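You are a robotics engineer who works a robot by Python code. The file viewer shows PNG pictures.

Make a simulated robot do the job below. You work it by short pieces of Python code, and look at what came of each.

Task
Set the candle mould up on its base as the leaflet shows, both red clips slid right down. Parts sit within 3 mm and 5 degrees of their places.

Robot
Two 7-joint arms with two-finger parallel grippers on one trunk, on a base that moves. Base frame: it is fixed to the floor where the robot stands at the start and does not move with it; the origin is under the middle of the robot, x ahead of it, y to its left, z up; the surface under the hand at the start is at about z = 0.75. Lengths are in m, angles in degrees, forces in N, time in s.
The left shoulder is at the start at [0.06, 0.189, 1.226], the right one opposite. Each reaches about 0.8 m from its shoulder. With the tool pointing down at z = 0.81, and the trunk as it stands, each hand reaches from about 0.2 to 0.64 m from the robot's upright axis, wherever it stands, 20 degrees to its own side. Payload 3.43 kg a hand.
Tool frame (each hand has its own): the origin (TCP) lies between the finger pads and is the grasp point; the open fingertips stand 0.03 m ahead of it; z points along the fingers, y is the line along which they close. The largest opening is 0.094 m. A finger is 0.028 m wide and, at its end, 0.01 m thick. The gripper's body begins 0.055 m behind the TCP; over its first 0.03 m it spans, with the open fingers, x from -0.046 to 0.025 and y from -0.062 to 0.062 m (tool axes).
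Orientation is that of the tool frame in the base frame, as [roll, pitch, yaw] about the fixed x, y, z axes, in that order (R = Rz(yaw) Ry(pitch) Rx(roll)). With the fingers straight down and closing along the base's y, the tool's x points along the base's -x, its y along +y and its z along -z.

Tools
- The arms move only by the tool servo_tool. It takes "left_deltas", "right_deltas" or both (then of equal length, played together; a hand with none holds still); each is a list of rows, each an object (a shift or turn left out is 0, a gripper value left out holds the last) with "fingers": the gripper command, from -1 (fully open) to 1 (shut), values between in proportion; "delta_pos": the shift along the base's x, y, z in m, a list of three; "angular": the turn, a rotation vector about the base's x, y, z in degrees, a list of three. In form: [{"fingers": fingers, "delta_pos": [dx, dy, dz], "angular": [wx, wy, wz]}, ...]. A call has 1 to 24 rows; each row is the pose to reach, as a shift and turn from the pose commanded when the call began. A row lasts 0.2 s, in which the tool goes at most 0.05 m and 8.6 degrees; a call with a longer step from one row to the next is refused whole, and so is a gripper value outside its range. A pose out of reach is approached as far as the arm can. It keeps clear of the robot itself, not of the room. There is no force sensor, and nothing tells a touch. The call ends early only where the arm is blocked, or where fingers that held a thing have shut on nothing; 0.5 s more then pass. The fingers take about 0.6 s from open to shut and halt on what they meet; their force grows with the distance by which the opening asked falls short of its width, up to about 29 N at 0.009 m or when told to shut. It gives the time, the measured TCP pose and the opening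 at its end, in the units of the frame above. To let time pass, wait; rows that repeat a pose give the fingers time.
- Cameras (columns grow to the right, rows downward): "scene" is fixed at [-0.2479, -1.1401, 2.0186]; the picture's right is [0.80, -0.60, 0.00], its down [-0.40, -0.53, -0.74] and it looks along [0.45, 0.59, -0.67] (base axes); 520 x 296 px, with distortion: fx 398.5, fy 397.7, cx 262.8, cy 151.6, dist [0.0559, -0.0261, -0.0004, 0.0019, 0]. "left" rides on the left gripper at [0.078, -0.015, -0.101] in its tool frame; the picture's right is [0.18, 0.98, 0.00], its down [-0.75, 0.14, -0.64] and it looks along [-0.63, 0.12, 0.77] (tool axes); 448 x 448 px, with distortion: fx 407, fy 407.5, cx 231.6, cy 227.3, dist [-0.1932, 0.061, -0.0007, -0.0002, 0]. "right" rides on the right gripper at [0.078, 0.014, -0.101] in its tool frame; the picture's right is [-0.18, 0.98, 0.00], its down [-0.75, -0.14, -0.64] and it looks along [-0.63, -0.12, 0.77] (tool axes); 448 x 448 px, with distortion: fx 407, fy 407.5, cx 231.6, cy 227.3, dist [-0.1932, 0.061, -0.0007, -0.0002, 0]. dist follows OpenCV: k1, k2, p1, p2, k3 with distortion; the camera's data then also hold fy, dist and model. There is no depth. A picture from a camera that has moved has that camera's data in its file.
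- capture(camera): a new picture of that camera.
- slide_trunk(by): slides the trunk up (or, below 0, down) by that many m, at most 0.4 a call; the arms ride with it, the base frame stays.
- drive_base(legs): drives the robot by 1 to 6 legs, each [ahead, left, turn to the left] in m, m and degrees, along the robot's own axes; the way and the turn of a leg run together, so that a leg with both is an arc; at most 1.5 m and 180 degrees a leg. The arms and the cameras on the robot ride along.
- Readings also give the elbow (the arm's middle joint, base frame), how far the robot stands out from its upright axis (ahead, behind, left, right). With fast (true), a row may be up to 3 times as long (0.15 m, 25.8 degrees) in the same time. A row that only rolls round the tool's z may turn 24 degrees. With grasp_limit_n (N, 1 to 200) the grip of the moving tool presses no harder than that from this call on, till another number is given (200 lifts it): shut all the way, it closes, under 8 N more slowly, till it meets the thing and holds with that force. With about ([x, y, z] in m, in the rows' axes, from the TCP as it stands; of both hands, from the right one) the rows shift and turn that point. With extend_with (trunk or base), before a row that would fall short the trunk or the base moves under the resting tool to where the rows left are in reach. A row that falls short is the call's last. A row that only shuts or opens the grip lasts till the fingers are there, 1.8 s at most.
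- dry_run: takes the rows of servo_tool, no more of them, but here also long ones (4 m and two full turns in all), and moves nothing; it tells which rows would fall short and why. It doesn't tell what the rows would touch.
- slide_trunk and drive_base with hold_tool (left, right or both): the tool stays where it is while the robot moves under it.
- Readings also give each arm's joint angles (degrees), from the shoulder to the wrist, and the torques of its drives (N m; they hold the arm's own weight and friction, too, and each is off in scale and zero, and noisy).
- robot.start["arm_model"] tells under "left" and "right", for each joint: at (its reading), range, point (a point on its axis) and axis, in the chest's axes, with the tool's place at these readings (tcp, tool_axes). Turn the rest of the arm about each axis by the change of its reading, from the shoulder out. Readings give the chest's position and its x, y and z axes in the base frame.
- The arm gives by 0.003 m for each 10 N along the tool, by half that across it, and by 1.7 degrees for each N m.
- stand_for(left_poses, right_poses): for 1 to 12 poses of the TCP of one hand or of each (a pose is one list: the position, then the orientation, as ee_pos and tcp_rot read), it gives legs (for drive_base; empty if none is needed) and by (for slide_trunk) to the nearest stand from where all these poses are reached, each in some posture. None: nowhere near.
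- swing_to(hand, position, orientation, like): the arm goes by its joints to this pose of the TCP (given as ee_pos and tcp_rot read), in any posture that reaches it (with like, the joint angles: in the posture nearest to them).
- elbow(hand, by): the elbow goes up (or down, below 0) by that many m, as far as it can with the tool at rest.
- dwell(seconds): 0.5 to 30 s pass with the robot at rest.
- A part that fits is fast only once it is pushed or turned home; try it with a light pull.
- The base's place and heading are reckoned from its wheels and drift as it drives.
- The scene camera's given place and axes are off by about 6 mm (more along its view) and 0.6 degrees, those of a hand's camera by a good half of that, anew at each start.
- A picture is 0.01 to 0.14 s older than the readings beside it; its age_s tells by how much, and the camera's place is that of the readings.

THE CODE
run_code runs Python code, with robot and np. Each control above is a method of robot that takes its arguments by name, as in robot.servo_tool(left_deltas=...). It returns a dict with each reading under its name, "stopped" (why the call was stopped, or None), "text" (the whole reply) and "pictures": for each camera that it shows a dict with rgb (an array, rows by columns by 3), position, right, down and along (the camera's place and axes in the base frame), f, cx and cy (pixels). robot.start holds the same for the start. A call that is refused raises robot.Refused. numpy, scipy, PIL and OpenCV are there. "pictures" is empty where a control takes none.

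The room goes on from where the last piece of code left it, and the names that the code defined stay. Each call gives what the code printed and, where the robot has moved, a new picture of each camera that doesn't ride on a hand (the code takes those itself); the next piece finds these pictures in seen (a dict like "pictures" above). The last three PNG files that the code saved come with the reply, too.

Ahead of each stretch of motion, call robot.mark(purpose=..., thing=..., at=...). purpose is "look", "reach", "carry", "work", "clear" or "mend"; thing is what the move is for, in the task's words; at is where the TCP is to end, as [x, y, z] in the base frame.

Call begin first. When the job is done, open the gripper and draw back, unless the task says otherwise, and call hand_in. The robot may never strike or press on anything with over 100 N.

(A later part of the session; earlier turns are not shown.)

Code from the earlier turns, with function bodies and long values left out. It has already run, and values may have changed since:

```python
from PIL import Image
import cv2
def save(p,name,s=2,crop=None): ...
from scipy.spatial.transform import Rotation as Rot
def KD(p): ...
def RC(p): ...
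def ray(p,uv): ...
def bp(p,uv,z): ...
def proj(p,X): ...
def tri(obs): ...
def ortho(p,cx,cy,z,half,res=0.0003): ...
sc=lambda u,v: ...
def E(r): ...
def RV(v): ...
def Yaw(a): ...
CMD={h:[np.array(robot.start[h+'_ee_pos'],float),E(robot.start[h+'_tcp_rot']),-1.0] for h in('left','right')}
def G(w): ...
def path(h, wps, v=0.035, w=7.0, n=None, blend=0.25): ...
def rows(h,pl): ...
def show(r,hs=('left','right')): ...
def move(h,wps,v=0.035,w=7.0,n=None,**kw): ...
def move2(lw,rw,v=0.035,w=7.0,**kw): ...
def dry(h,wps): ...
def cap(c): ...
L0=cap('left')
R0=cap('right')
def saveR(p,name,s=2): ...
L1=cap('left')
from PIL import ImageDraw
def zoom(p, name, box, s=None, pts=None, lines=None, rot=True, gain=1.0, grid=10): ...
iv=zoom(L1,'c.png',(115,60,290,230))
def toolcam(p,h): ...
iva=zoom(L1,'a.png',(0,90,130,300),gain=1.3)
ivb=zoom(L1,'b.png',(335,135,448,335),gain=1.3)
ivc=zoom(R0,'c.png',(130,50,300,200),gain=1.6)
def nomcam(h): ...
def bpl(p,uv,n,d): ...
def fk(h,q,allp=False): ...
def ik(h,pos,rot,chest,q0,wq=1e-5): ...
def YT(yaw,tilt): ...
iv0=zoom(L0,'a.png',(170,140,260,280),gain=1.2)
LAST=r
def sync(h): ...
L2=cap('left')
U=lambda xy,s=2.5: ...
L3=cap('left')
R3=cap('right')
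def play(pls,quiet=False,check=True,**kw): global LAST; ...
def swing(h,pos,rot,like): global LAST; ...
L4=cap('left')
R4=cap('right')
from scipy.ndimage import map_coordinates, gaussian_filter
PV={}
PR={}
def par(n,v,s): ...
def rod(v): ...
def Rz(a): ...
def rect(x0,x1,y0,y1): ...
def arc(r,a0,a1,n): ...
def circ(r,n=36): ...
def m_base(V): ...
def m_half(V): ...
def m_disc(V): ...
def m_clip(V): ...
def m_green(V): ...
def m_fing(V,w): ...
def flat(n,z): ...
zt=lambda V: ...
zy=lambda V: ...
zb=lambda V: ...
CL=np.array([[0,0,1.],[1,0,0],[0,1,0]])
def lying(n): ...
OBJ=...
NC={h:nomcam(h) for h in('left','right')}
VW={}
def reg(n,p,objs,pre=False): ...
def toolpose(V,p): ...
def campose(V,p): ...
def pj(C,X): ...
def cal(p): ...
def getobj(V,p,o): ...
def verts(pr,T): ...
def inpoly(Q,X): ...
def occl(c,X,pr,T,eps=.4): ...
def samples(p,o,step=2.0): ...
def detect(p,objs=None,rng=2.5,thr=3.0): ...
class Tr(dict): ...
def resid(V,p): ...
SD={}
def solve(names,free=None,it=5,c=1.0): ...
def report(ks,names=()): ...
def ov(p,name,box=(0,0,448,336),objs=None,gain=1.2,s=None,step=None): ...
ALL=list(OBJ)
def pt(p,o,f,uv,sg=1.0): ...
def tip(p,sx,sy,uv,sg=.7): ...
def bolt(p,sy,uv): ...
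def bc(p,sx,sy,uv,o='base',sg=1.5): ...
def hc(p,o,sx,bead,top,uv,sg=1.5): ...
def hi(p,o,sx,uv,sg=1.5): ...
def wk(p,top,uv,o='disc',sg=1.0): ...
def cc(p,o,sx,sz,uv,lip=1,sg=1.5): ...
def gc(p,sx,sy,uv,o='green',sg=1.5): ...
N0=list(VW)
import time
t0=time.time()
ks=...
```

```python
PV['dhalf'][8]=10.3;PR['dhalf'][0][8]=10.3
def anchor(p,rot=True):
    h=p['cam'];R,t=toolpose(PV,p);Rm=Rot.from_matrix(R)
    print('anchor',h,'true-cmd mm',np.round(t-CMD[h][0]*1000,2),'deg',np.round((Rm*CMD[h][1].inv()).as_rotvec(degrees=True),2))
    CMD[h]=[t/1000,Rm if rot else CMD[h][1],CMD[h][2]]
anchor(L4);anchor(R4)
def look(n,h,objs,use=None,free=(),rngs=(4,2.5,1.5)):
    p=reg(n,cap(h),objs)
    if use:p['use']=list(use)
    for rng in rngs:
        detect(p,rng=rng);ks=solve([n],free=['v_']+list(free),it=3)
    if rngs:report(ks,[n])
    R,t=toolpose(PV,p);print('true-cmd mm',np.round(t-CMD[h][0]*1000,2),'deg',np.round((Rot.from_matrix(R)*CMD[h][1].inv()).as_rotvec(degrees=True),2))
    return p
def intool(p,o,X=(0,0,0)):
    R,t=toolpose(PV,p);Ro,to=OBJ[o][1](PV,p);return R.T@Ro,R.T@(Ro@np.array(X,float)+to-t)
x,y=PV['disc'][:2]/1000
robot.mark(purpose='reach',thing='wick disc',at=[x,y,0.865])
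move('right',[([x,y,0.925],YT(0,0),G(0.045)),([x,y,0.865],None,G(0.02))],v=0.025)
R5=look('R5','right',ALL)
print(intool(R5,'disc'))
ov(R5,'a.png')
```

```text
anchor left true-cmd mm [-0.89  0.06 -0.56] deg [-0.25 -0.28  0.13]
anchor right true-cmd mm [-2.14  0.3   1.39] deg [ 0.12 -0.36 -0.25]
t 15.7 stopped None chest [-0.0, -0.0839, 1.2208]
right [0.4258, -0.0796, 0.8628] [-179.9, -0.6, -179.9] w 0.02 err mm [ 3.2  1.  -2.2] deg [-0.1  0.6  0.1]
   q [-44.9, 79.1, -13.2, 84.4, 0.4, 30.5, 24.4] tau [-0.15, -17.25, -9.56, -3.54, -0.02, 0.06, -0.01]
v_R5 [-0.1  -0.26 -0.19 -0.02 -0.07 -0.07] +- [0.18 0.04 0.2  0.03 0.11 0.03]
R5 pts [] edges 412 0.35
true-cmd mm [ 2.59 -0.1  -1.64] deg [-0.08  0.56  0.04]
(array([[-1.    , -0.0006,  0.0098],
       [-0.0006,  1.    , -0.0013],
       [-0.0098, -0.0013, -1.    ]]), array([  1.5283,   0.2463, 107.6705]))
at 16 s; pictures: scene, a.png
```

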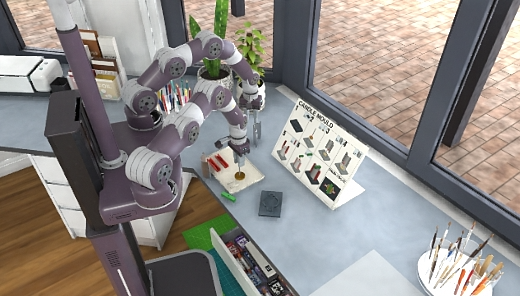

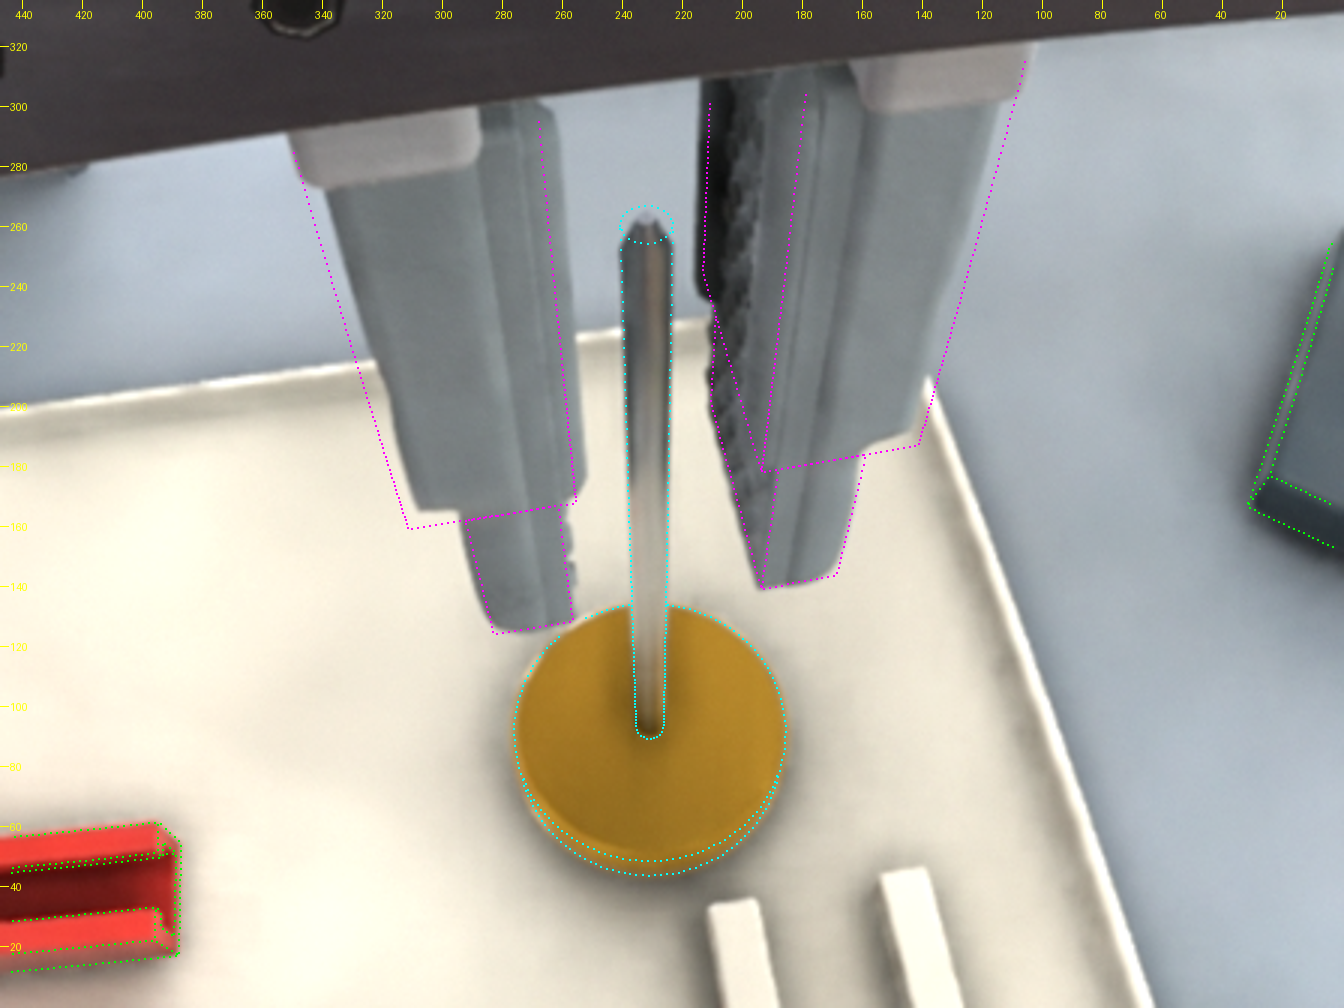

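```python
anchor(R5)
def grip(h,g,**kw): return play({h:[[CMD[h][0],CMD[h][1],g]]},check=False,**kw)
def held(name,mf,h,R0_,t0_,sg=(1,1,1,1,1,1),piv=(0,0,15)):
    par(name,np.zeros(6),sg);piv=np.array(piv,float)
    def pose(V,p):
        d=V[name];R,t=toolpose(V,p if p['cam']==h else p['mate']);dR=rod(d[3:])
        return R@dR@R0_,t+R@(piv+dR@(t0_-piv)+d[:3])
    OBJ[name]=(mf,pose)
def rel(p,o,ref='base',X=(0,0,0)):
    R,t=OBJ[ref][1](PV,p);Ro,to=OBJ[o][1](PV,p)
    return np.round(R.T@(Ro@np.array(X,float)+to-t),2),np.round(Rot.from_matrix(R.T@Ro).as_euler('zyx',degrees=True),2)
Rh,th=intool(R5,'disc');held('hdisc',m_disc,'right',Rh,th,(1,.5,1,.7,.7,.01))
grip('right',1.0)
bx,by=PV['base'][:2]/1000
c0=CMD['right'][0];off=c0-np.r_[PV['disc'][:2],zy(PV)]/1000;tg=np.r_[bx,by,zb(PV)/1000]+off
robot.mark(purpose='carry',thing='wick disc',at=[float(a) for a in tg])
move('right',[(c0+[0,0,0.03],),(c0+[0.002,-0.03,0.052],),(tg+[0,0.025,0.042],),(tg+[0,0,0.026],),(tg+[0,0,0.005],)],v=0.028)
R6=look('R6','right',['base','hdisc'],free=['hdisc'])
print(rel(R6,'hdisc'))
ov(R6,'a.png',(90,0,380,220),gain=1.6)
```

```text
anchor right true-cmd mm [ 2.59 -0.1  -1.64] deg [-0.08  0.56  0.04]
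t 16.2 stopped None chest [-0.0, -0.0838, 1.2208]
right [0.426, -0.08, 0.8633] [-179.9, -0.5, -180.0] w 0.0044 err mm [ 0.8  0.7 -0.1] deg [-0.02 -0.06 -0.04]
   q [-44.9, 78.9, -13.1, 84.5, 0.5, 30.4, 24.3] tau [0.07, -17.77, -9.27, -3.31, 0.0, 0.05, -0.01]
t 19.1 stopped None chest [0.0003, -0.0864, 1.2209]
right [0.4365, -0.2894, 0.8771] [-179.9, -0.5, -179.9] w 0.0044 err mm [-1.   1.  -0.1] deg [-0.02 -0.06  0.06]
   q [-19.2, 70.7, -7.9, 93.8, -0.5, 24.2, -0.6] tau [-0.25, -17.7, -9.37, -3.0, 0.04, 0.07, -0.01]
hdisc [-1.31 -0.52  4.1   0.07 -0.53 -0.  ] +- [0.55 0.18 0.47 0.14 0.43 0.01]
v_R6 [ 0.45 -0.2  -0.93  0.04 -0.13  0.02] +- [0.18 0.17 0.12 0.08 0.1  0.06]
R6 pts [] edges 656 0.31
true-cmd mm [-0.23  0.23 -0.47] deg [ 0.07 -0.17  0.07]
(array([ 1.31, -1.83,  0.4 ]), array([-47.13,  -0.47,  -0.52]))
at 19 s; pictures: scene, a.png
```

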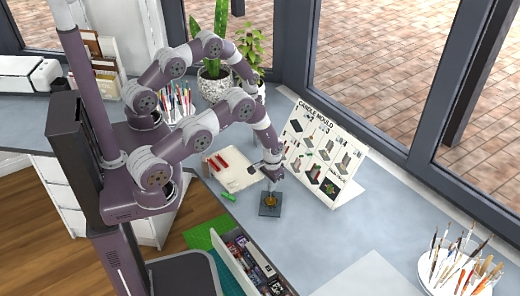

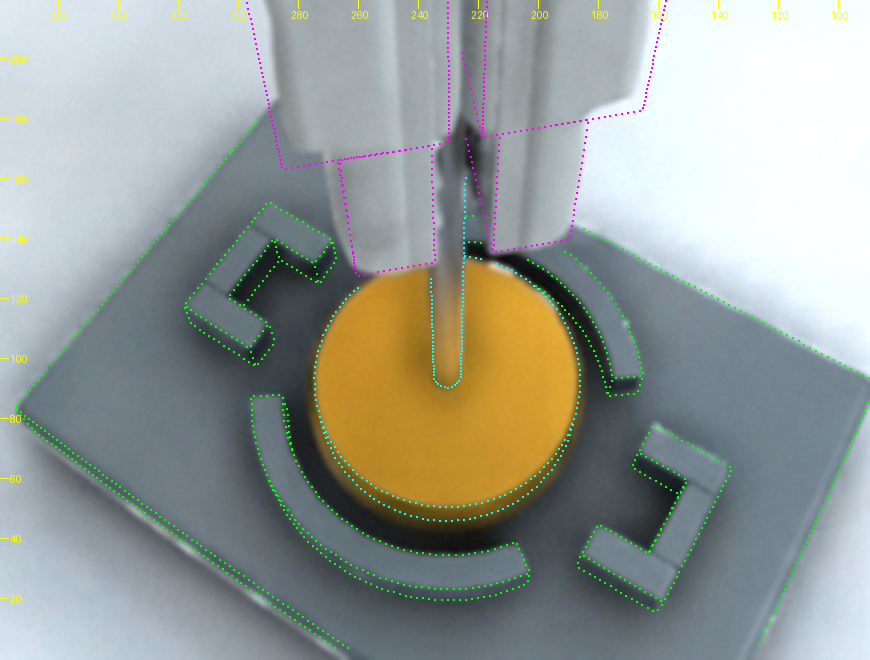

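```python
i5=zoom(R5,'a.png',(170,30,290,150),gain=1.1);i6=zoom(R6,'b.png',(170,30,290,150),gain=1.8);i2=zoom(L2,'c.png',(280,160,360,240),gain=1.1)
```

```text
at 19 s; pictures: a.png, b.png, c.png
```

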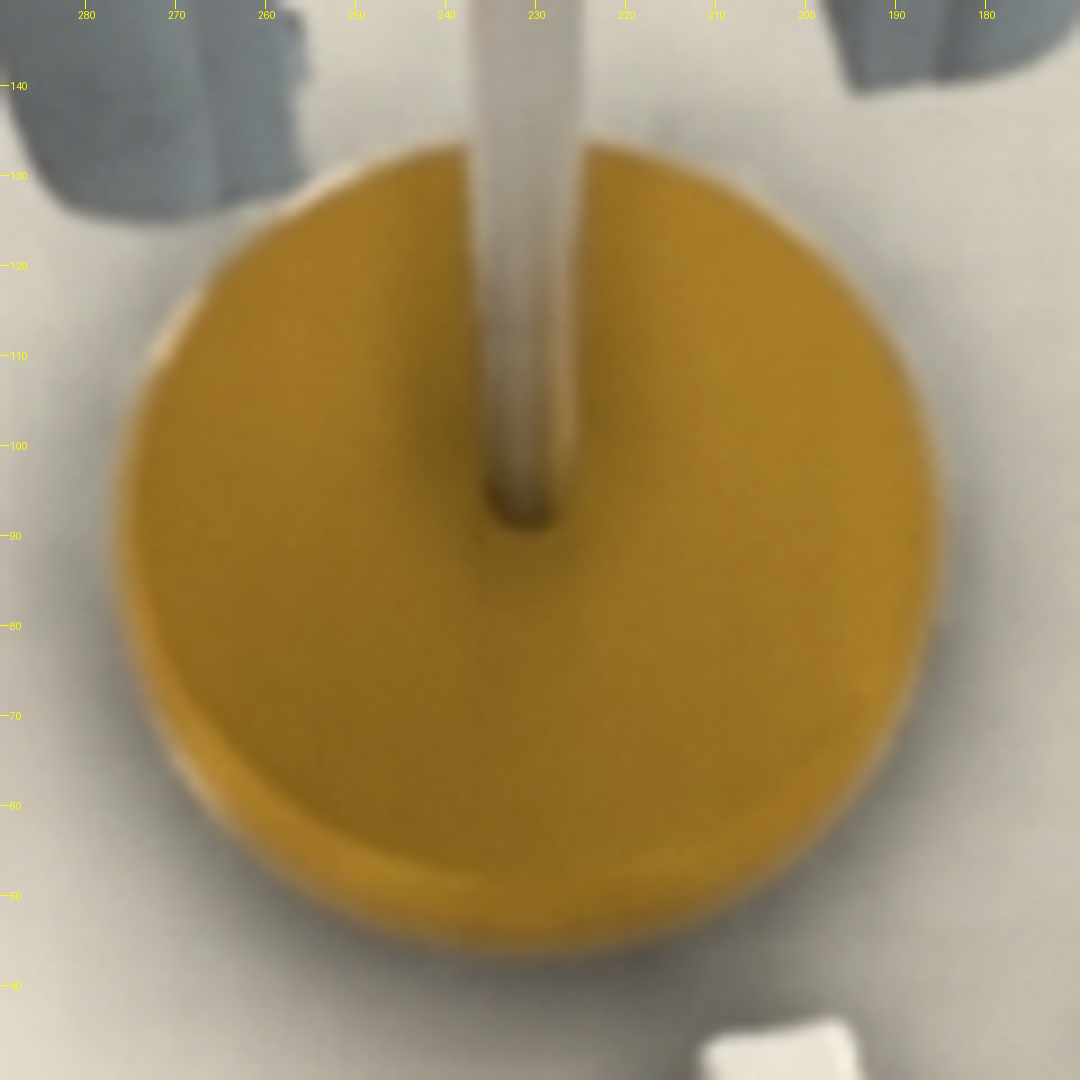

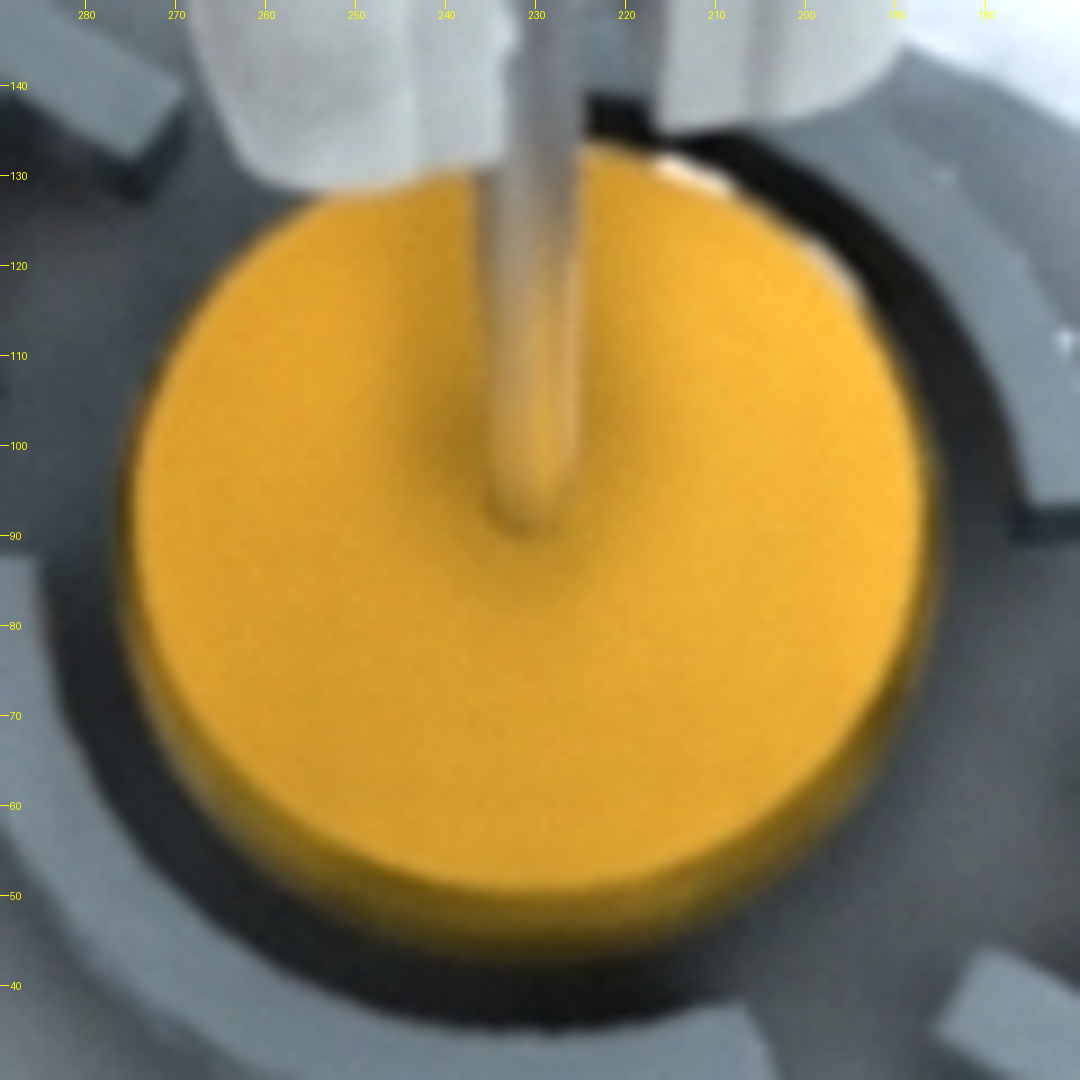

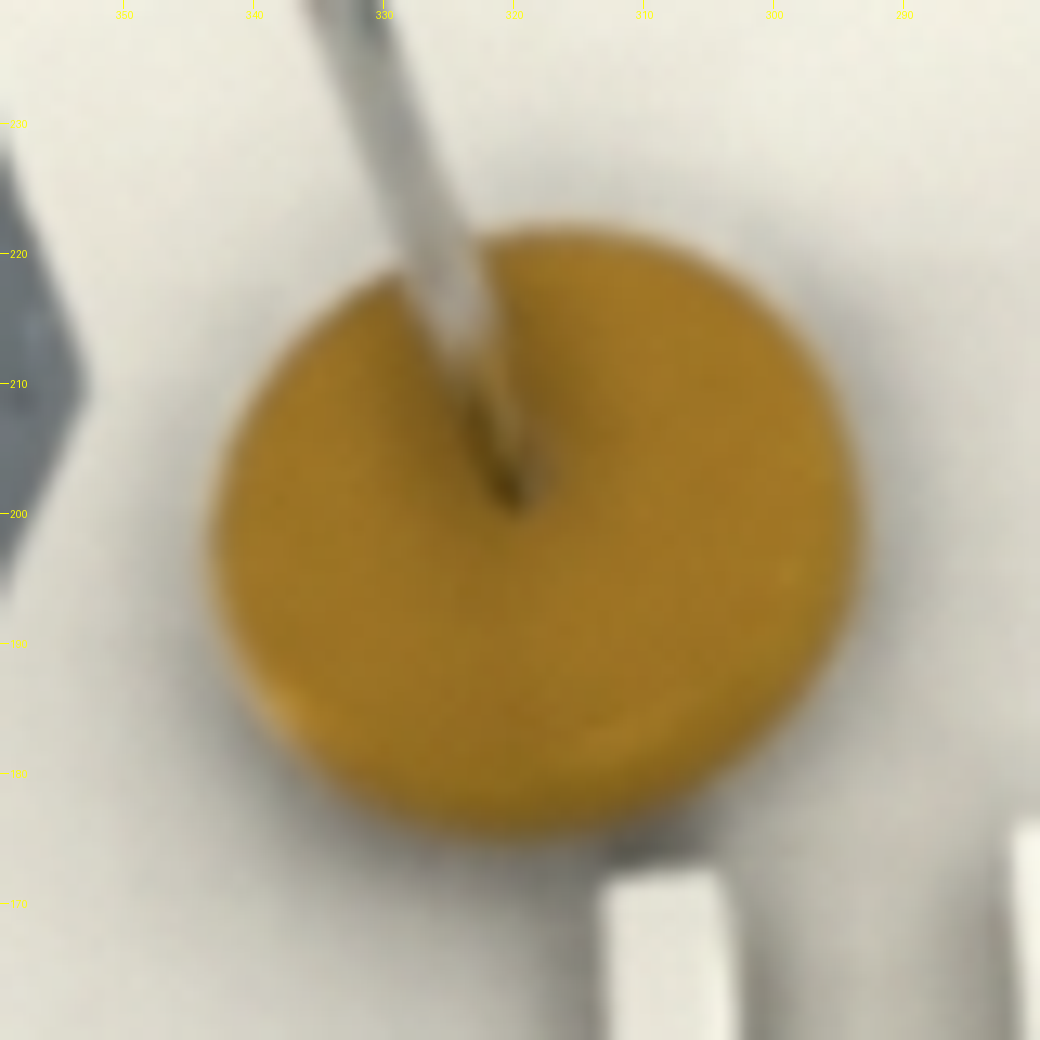

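```python
par('bev',[1.0],[.5])
_old=m_disc
def m_disc(V):
    R,t,r,H=V['ddisc'];b=V['bev'][0];return [(circ(R),0,t-b),(circ(r,24),t,H),(circ(R-b),t-.01,t)]
for o in('disc','hdisc'):OBJ[o]=(m_disc,OBJ[o][1])
for p in(L2,R4,R0):p['pts']=[q if q[0]!='disc' else q[:3]+(3.,) for q in p['pts']]
N0=N0+['R5']
R6['use']=['base'];R6['edges']={}
for rng in(1.8,1.3):
    for n in N0+['R6']:detect(VW[n],rng=rng)
    ks=solve(N0+['R6'],it=3)
report(['ddisc','bev','disc','base','dbase','table','tray','cam_right','v_R5','v_R6'])
Rh,th=intool(R5,'disc');held('hdisc',m_disc,'right',Rh,th,(.2,.3,.1,.2,.2,.01))
print('rigid',rel(R6,'hdisc'))
R6['use']=['base','hdisc'];detect(R6,rng=1.5);solve(['R6'],free=['v_','hdisc']);print(PV['hdisc'],rel(R6,'hdisc'))
ov(R6,'a.png',(160,20,300,160),gain=1.8);ov(R5,'b.png',(170,30,290,150));ov(L2,'c.png',(280,160,360,240))
```

```text
ddisc [ 22.62  11.46   2.42 130.59] +- [0.22 0.62 0.02 2.06]
bev [0.82] +- [0.16]
disc [422.25 -80.5    0.  ] +- [0.61 0.41 0.01]
base [ 434.97 -289.89   47.18] +- [0.7  0.52 0.12]
dbase [65.62 44.06 11.78 28.68 34.06 35.21  8.74 42.75  7.1   5.69 33.44] +- [0.16 0.12 0.3  0.08 0.09 0.16 0.1  0.12 0.06 0.06 0.11]
table [753.16] +- [1.13]
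tray [3.01] +- [0.5]
cam_right [ 0.54 -1.02  0.87 -0.44 -0.1   0.07] +- [0.46 0.29 0.81 0.07 0.11 0.11]
v_R5 [-0.03 -0.28 -0.33 -0.03 -0.05 -0.07] +- [0.44 0.43 0.48 0.07 0.12 0.08]
v_R6 [ 0.39  0.08 -0.49  0.04 -0.08 -0.  ] +- [0.49 0.49 0.45 0.1  0.11 0.08]
rigid (array([-0.08,  0.62,  5.2 ]), array([-47.12,  -0.16,  -0.05]))
[ 0.0611 -0.0662  0.0046  0.1209  0.0997  0.    ] (array([-0.42,  0.6 ,  5.2 ]), array([-47.12,  -0.01,  -0.05]))
at 19 s; pictures: a.png, b.png, c.png
```

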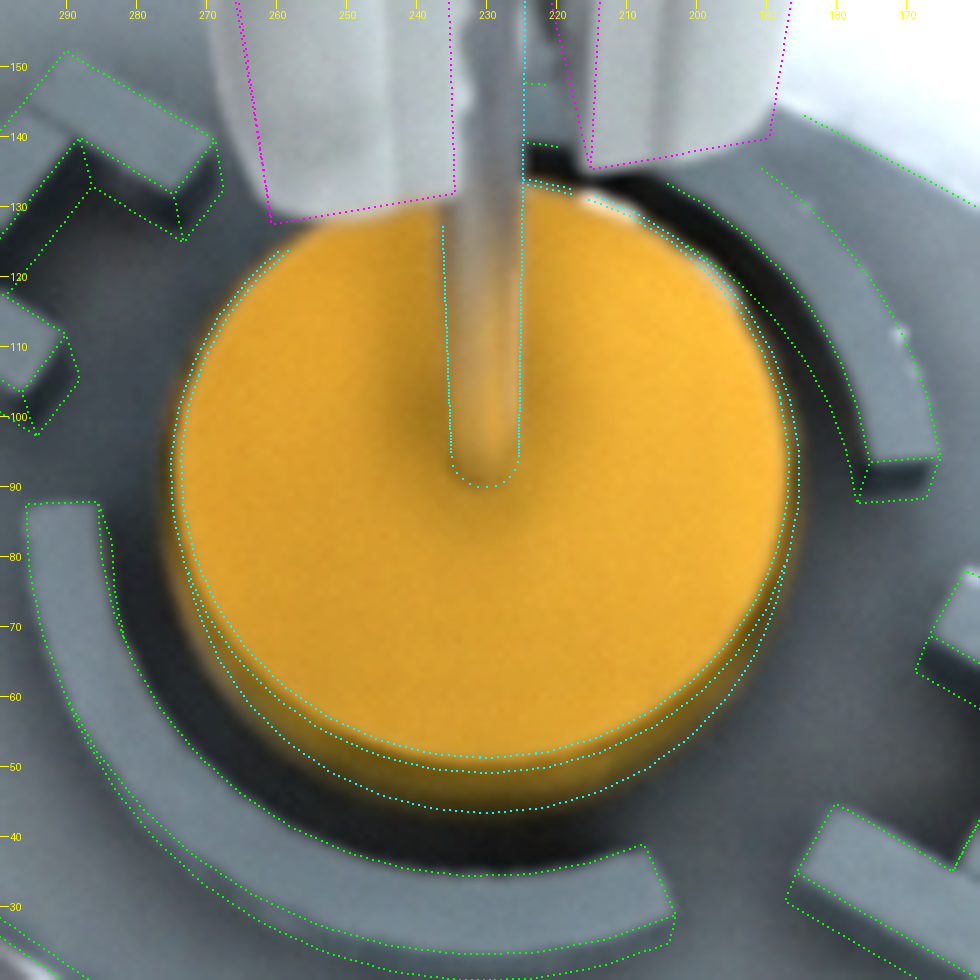

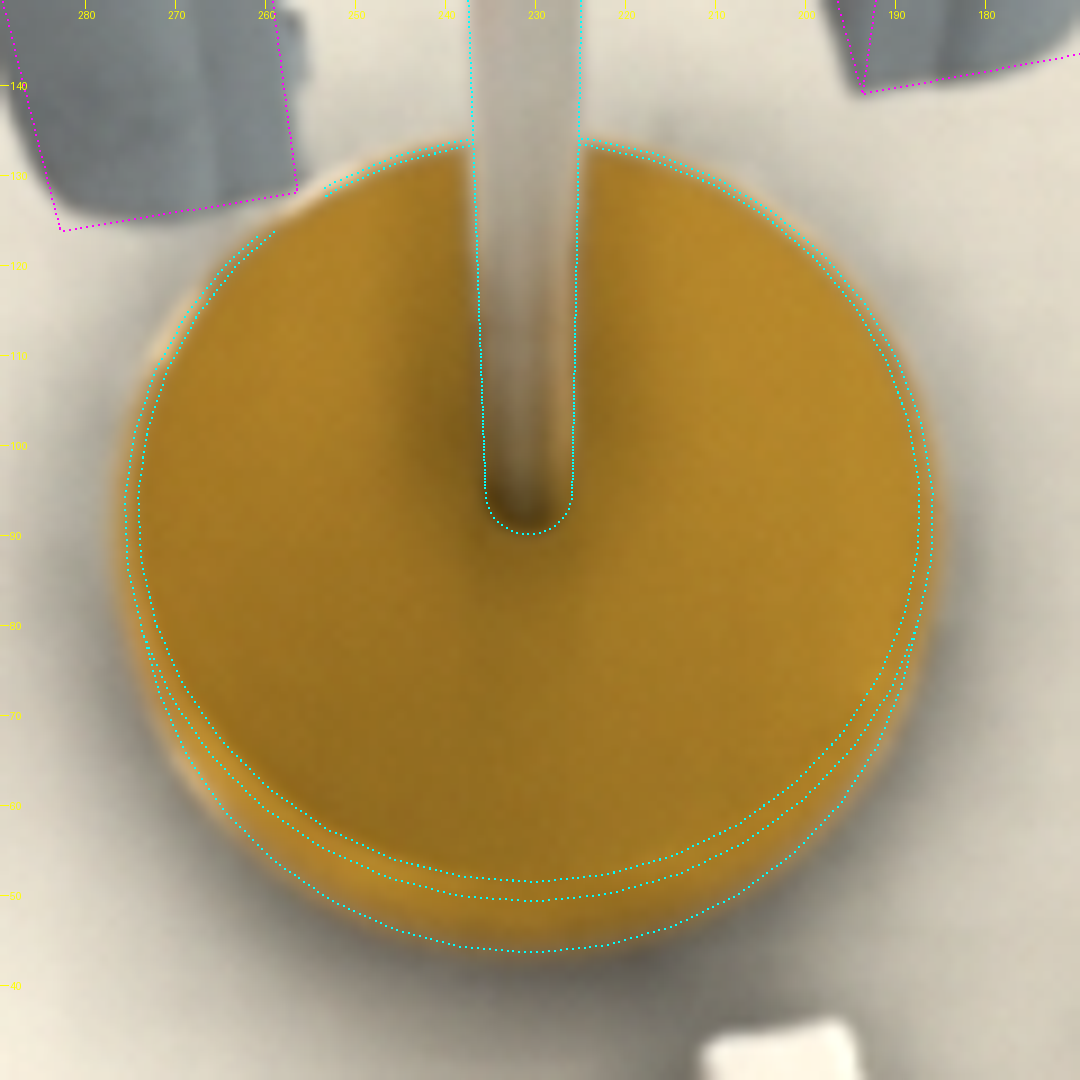

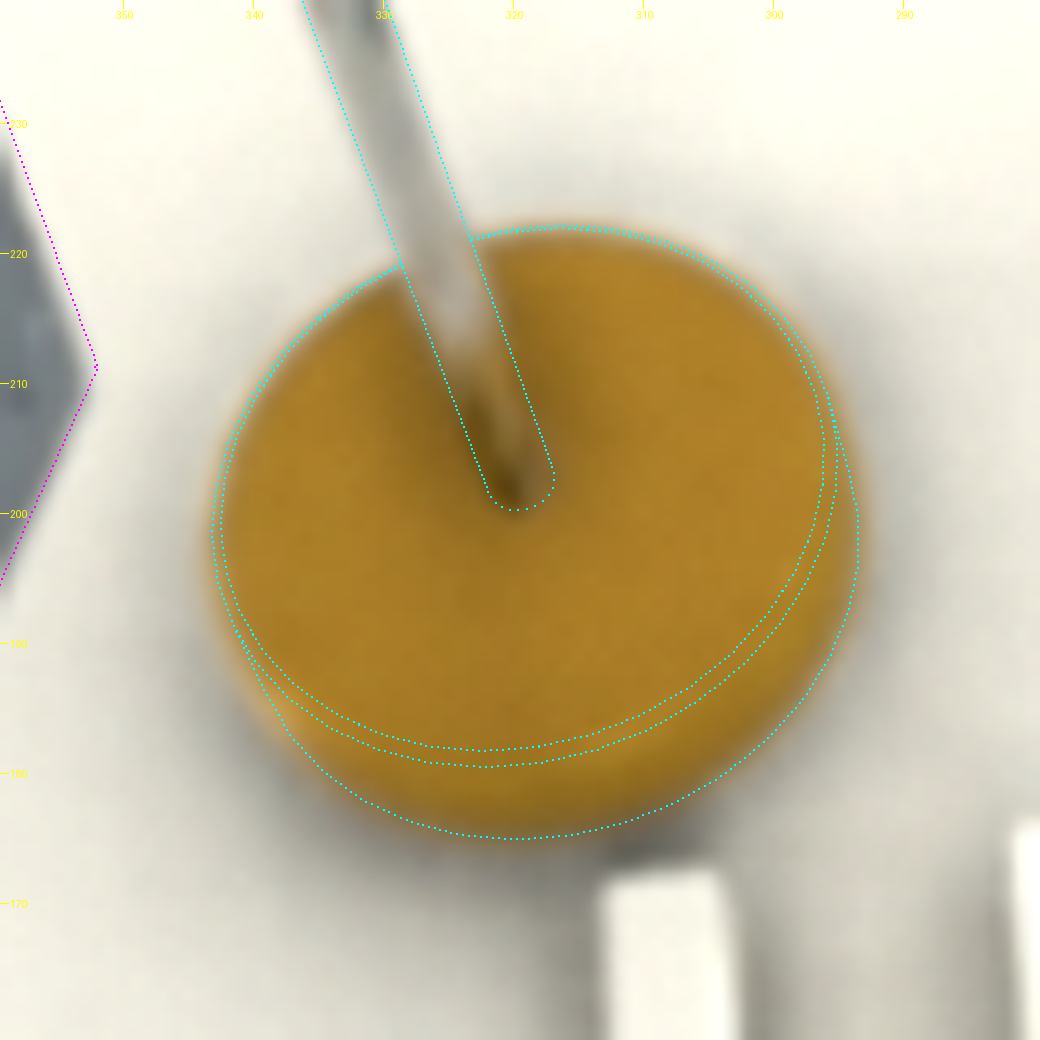

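```python
par('bev',[1.3,4],[.5,2]);par('ddisc',[23.3,8.5,2.4,130],[1,2,.5,6])
def m_disc(V):
    R,t,r,H=V['ddisc'];b,t0=V['bev'];return [(circ(R),0,t0),(circ(r,24),t,H),(circ(R-b),0.5,t)]
for o in('disc','hdisc'):OBJ[o]=(m_disc,OBJ[o][1])
PV['disc'][0]=422.9
def filt(p,o,f):
    if o in p['edges']:
        s=p['edges'][o];ok=f(s);p['edges'][o]={a:b[ok] for a,b in s.items()}
R6['use']=['base'];R6['edges']={}
for rng in(1.8,1.3,1.0):
    for n in N0+['R6']:
        detect(VW[n],rng=rng);filt(VW[n],'disc',lambda s:~(((s['ip']==0)&(s['ty']==1))|((s['ip']==2)&(s['ty']!=1))))
    ks=solve(N0+['R6'],it=3)
report(['ddisc','bev','disc','base','table','tray','cam_right','v_R5','v_R6'])
Rh,th=intool(R5,'disc');held('hdisc',m_disc,'right',Rh,th,(.2,.3,.1,.2,.2,.01))
print('rigid',rel(R6,'hdisc'))
R6['use']=['base','hdisc'];detect(R6,rng=1.5);filt(R6,'hdisc',lambda s:~(((s['ip']==0)&(s['ty']==1))|((s['ip']==2)&(s['ty']!=1))));solve(['R6'],free=['v_','hdisc']);print(PV['hdisc'],rel(R6,'hdisc'))
ov(R6,'a.png',(160,20,300,160),gain=1.8)
def tile(fs,name):
    ims=[Image.open(f) for f in fs];o=Image.new('RGB',(sum(i.width for i in ims),max(i.height for i in ims)));x=0
    for i in ims:o.paste(i,(x,0));x+=i.width
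    o.save(name)
def at(p,X,r):
    u,v=pj(campose(PV,p),X)[0].round().astype(int);return (int(u-r),int(v-r),int(u+r),int(v+r))
X=np.r_[PV['disc'][:2],zy(PV)+130]
for i,p in enumerate((R5,R4,L2)):ov(p,f'/tmp/t{i}.bmp',at(p,X,20),s=10)
tile([f'/tmp/t{i}.bmp' for i in range(3)],'b.png')
ov(R0,'c.png',(380,55,448,135))
```

```text
ddisc [ 23.32   9.39   2.45 128.97] +- [0.2  0.72 0.02 2.08]
bev [1.03 4.  ] +- [0.18 2.  ]
disc [423.18 -80.46   0.  ] +- [0.61 0.41 0.01]
base [ 435.12 -290.18   47.11] +- [0.71 0.52 0.12]
table [752.95] +- [1.13]
tray [3.69] +- [0.54]
cam_right [ 0.54 -0.9   0.88 -0.41 -0.11  0.11] +- [0.46 0.29 0.81 0.07 0.11 0.11]
v_R5 [-0.16 -0.06  0.04 -0.02 -0.08 -0.04] +- [0.44 0.43 0.47 0.07 0.12 0.08]
v_R6 [ 0.47 -0.17 -0.61  0.05 -0.08 -0.02] +- [0.49 0.49 0.45 0.1  0.11 0.08]
rigid (array([ 0.43, -0.14,  5.47]), array([-47.11,  -0.13,  -0.02]))
[ 0.2063 -0.0577 -0.0035 -0.0246  0.15   -0.    ] (array([0.11, 0.17, 5.48]), array([-47.11,  -0.05,   0.11]))
at 19 s; pictures: a.png, b.png, c.png
```

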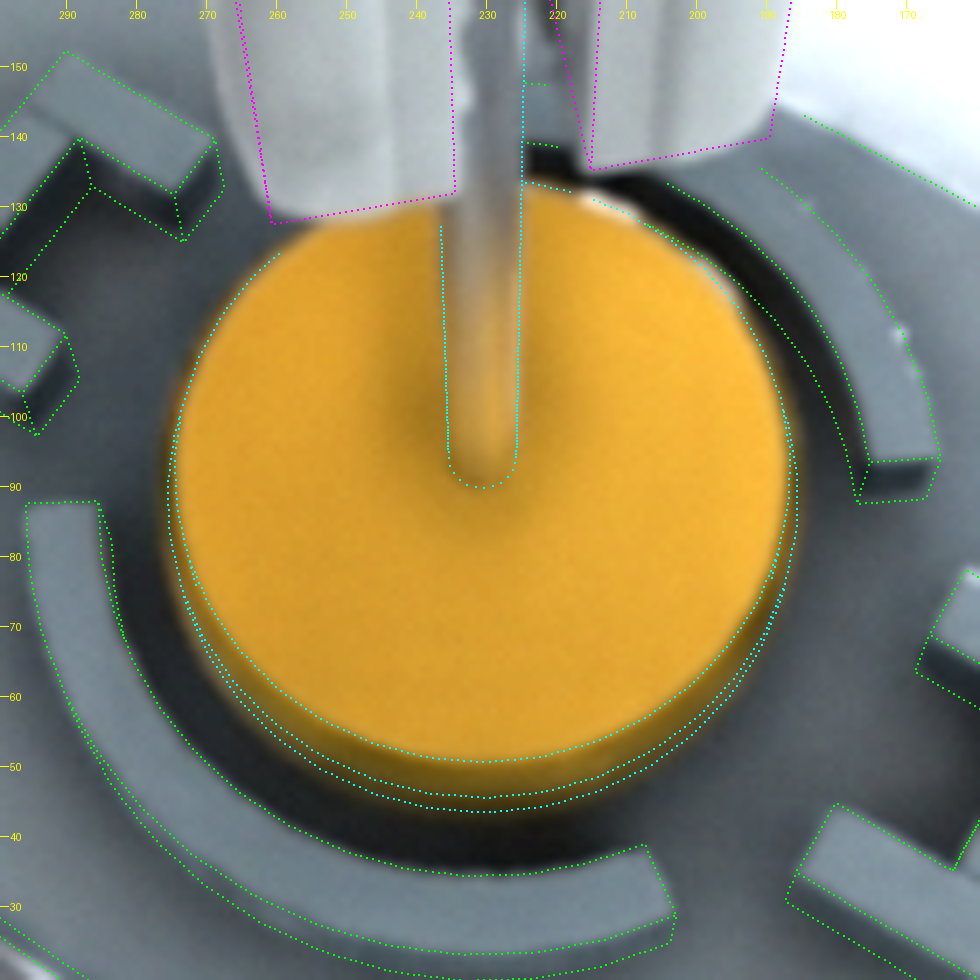

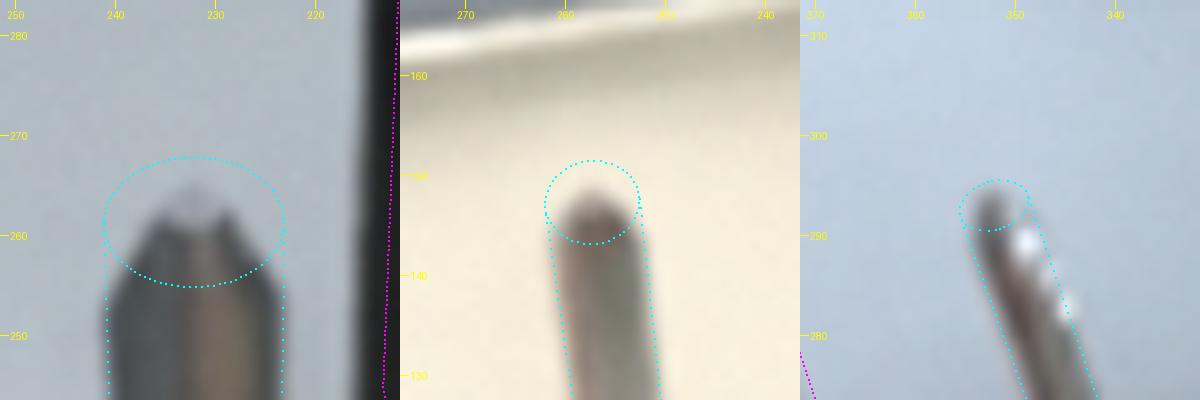

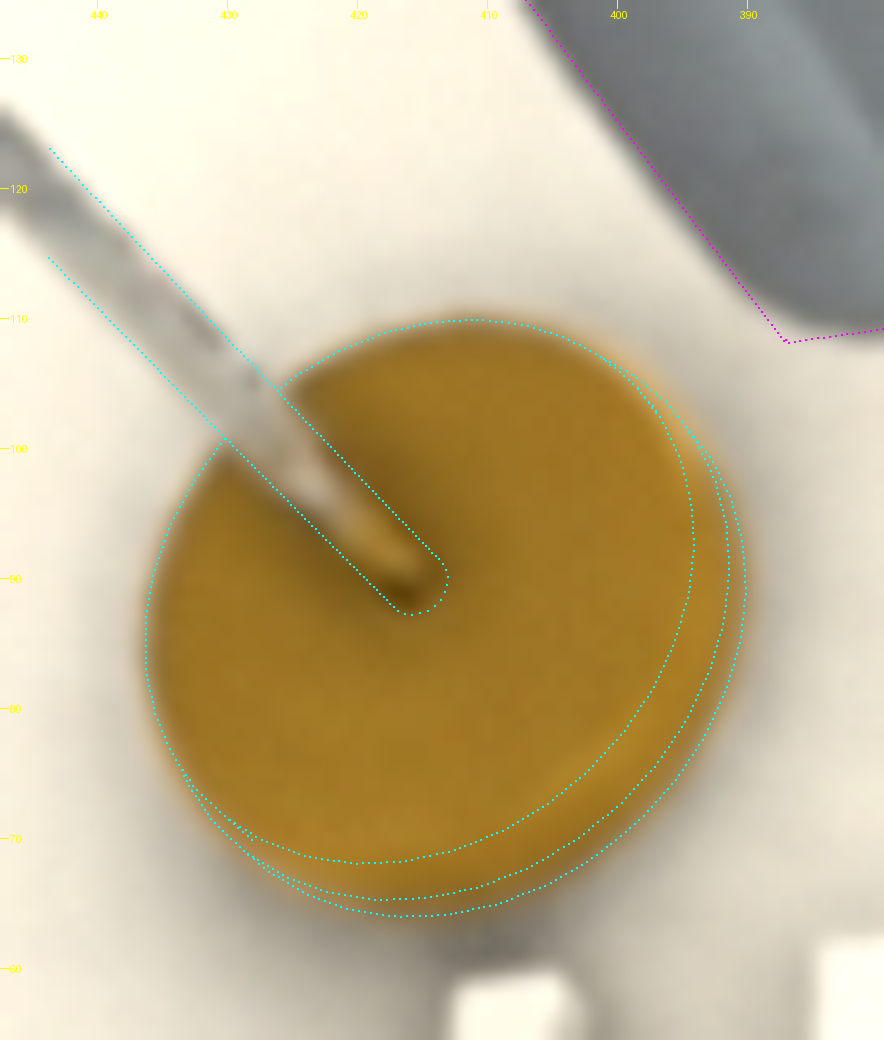

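```python
anchor(R6)
def bw(v): return Rz(PV['base'][2])@np.array(v,float)/1000
tg=CMD['right'][0]+bw([-0.25,0,-5.6])
robot.mark(purpose='carry',thing='wick disc',at=[float(a) for a in tg])
move('right',[(tg,)],n=3)
R7=look('R7','right',['base','hdisc'],use=['base']);print(rel(R7,'hdisc'))
W1=([0.308,-0.363,0.915],YT(30,22))
robot.mark(purpose='clear',thing='wick disc',at=W1[0])
grip('right',G(0.035),quiet=True)
move('right',[(tg+[-0.035,-0.003,0.02],None,G(0.07)),(W1[0],W1[1],-1)])
par('disc2',[PV['base'][0],PV['base'][1],0],[3,3,.01]);OBJ['disc2']=(m_disc,flat('disc2',zb))
_det=detect
def detect(p,objs=None,rng=2.5,thr=3.0):
    _det(p,objs,rng,thr)
    for o in list(p['edges']):
        if o!='fing' and OBJ[o][0] is m_disc: filt(p,o,lambda s:~(((s['ip']==0)&(s['ty']>=1))|((s['ip']==2)&(s['ty']!=1))))
R8=look('R8','right',['base','disc2'],free=['disc2']);print(rel(R8,'disc2'))
ov(R8,'a.png',gain=1.4);ov(R7,'b.png',(160,20,300,160),gain=1.8)
```

```text
anchor right true-cmd mm [-0.22  0.25 -0.15] deg [ 0.08 -0.11  0.03]
t 20.2 stopped None chest [-0.0, -0.0864, 1.2209]
right [0.4373, -0.29, 0.8734] [-179.9, -0.5, -179.9] w 0.0046 err mm [0.2 0.3 1.9] deg [-0.11  0.05  0.04]
   q [-19.1, 71.3, -7.8, 93.3, -0.4, 23.9, -0.7] tau [0.08, -14.66, -8.23, -2.69, 0.04, 0.1, 0.01]
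v_R7 [-0.79 -0.65 -0.51  0.04 -0.06 -0.04] +- [0.17 0.16 0.12 0.08 0.1  0.05]
R7 pts [] edges 506 0.25
true-cmd mm [-0.07 -0.23  2.11] deg [-0.04 -0.06  0.02]
(array([-0.33, -0.06,  1.99]), array([-47.09,  -0.06,   0.04]))
t 23.2 stopped None chest [-0.0006, -0.0862, 1.2203]
right [0.3078, -0.3641, 0.9146] [-179.7, 22.2, -149.7] w 0.093 err mm [-0.2 -1.1 -0.4] deg [-0.14 -0.31  0.19]
   q [5.3, 1.1, 86.0, 75.7, 76.9, 18.2, -130.0] tau [-0.73, -7.95, -8.84, -2.43, -0.03, 0.24, 0.05]
disc2 [ 437.75 -289.31   -0.  ] +- [0.19 0.14 0.01]
v_R8 [ 0.41  0.37 -0.76 -0.07 -0.04 -0.12] +- [0.25 0.24 0.39 0.06 0.08 0.07]
R8 pts [] edges 659 0.35
true-cmd mm [ 0.75 -0.18 -0.65] deg [-0.2  -0.27  0.07]
(array([ 2.43, -1.33,  0.  ]), array([-47.11,   0.  ,  -0.  ]))
at 23 s; pictures: scene, a.png, b.png
```

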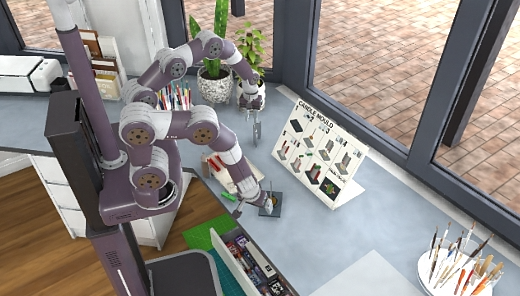

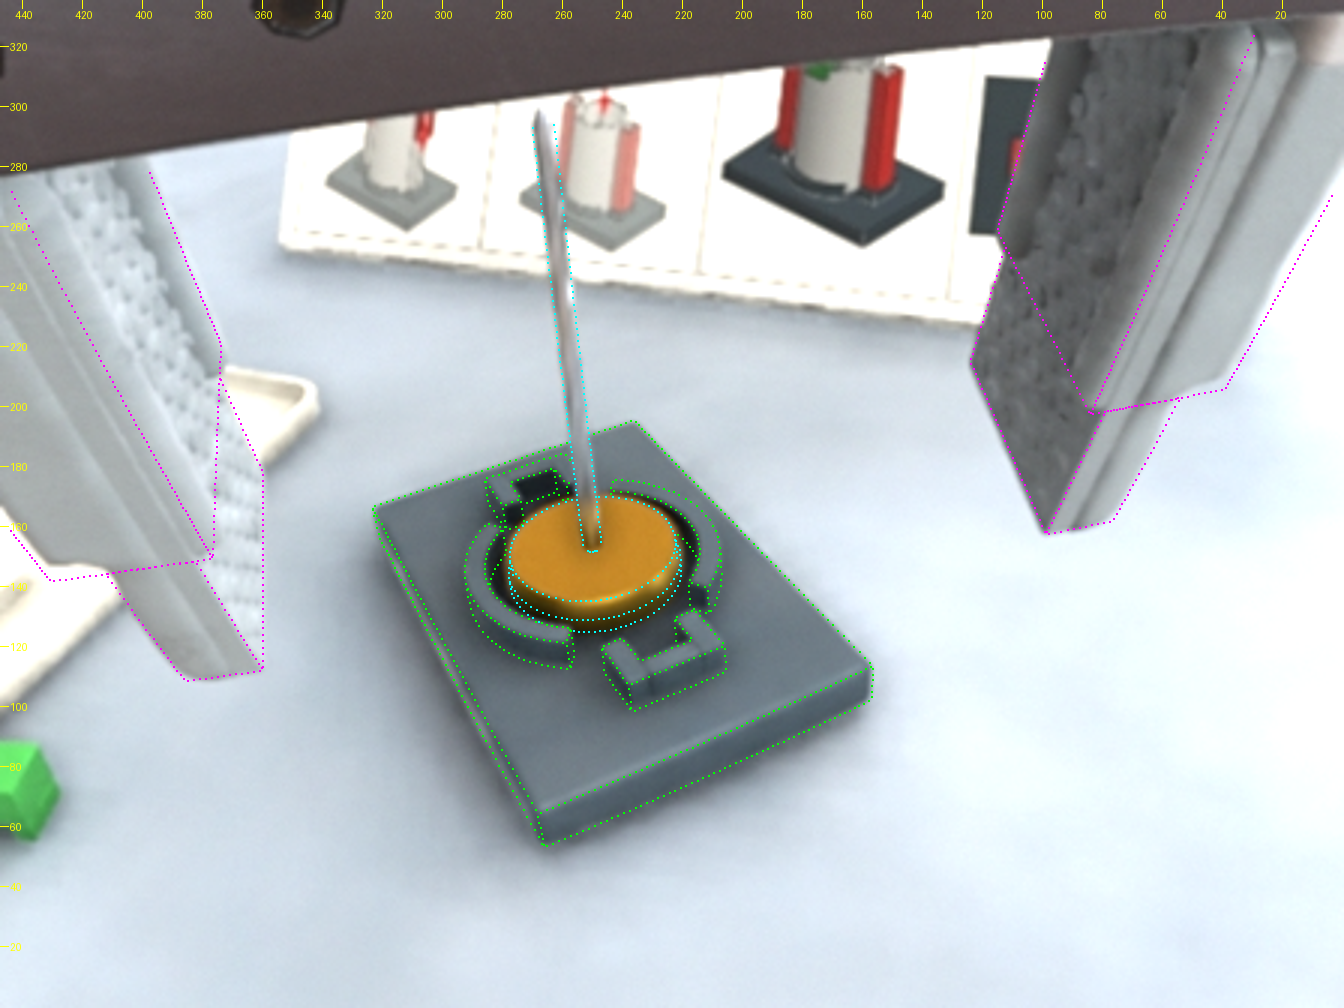

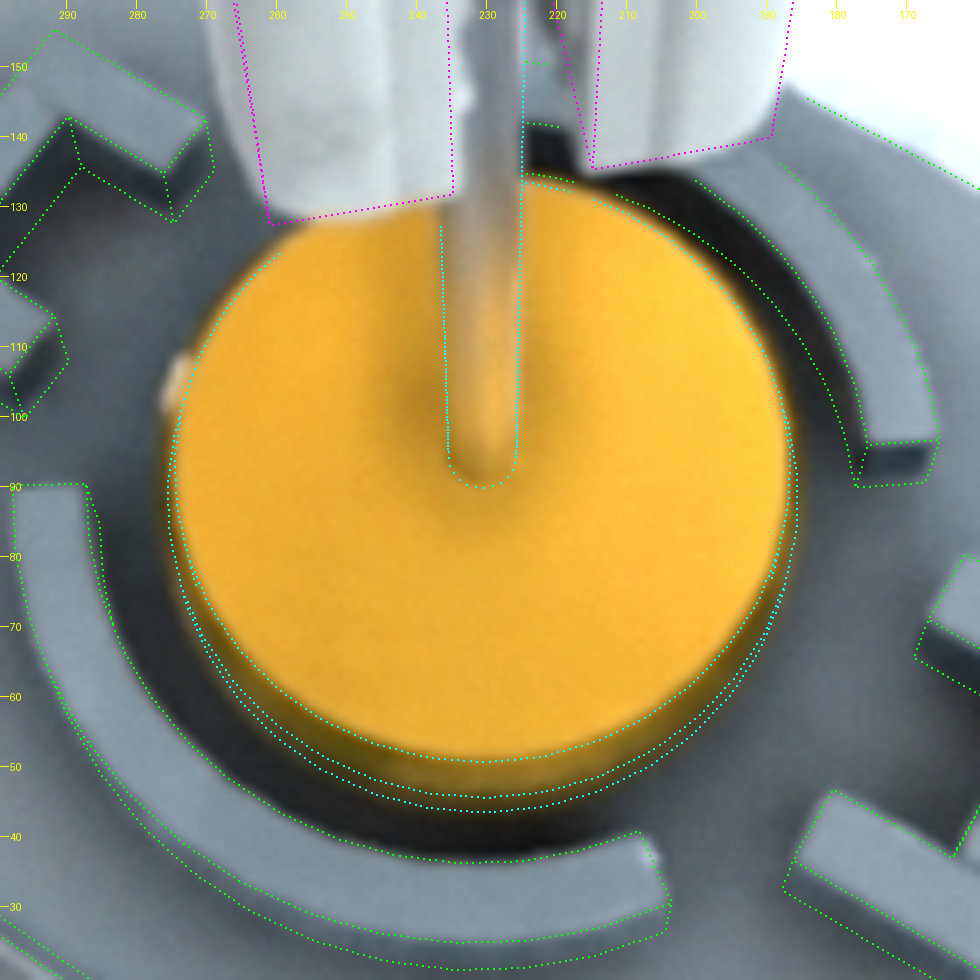

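```python
par('tray',[1.7],[.3]);par('bev',[1.3,10],[.5,.5]);par('ddisc',[23.3,11.5,2.4,131.5],[1,1,.5,2]);PV['disc2'][:2]=PV['base'][:2]
R6['use']=['base'];R6['edges']={}
N0=N0+['R6','R7','R8']
def refit(names,rngs=(1.8,1.3)):
    for rng in rngs:
        for n in names:detect(VW[n],rng=rng)
        ks=solve(names,it=3)
    return ks
pt(R5,'disc',lambda V:[0,0,V['ddisc'][3]],(232.3,262.7),.7)
pt(R4,'disc',lambda V:[0,0,V['ddisc'][3]],(257.2,148.2),.7)
pt(R8,'disc2',lambda V:[0,0,V['ddisc'][3]],(447.5-540/3,335.5-110/3),.7)
refit(N0);report(['ddisc','bev','disc','base','dbase','dhalf','table','tray','cam_right','cam_left','far','near']);print(rel(R8,'disc2'))
ov(R8,'a.png',(190,90,310,310),gain=1.4)
```

```text
ddisc [ 22.83  11.11   2.44 131.05] +- [0.18 0.41 0.02 0.44]
bev [ 0.51 10.  ] +- [0.21 0.5 ]
disc [422.7  -80.48   0.  ] +- [0.53 0.39 0.01]
base [ 435.06 -290.07   47.17] +- [0.57 0.4  0.1 ]
dbase [65.68 44.17 11.33 28.66 34.05 35.22  8.97 42.73  7.09  5.69 33.36] +- [0.13 0.09 0.22 0.06 0.07 0.12 0.07 0.1  0.04 0.05 0.09]
dhalf [23.89 27.89  4.4  41.74  3.42  6.05 98.29  0.15 10.3 ] +- [0.1  0.11 0.12 0.13 0.14 0.13 0.39 0.1  1.  ]
table [753.41] +- [0.9]
tray [2.] +- [0.25]
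cam_right [ 0.55 -0.88  1.02 -0.39 -0.12  0.1 ] +- [0.41 0.27 0.76 0.06 0.08 0.1 ]
cam_left [-5.55 -2.05  5.96 -0.2  -0.    0.  ] +- [0.39 0.24 0.76 0.07 0.09 0.1 ]
far [634.    62.42  37.4 ] +- [0.77 0.68 0.17]
near [322.08  21.11  76.69] +- [0.57 0.51 0.16]
(array([ 1.24, -0.92,  0.  ]), array([-47.17,   0.  ,  -0.  ]))
at 23 s; pictures: a.png
```

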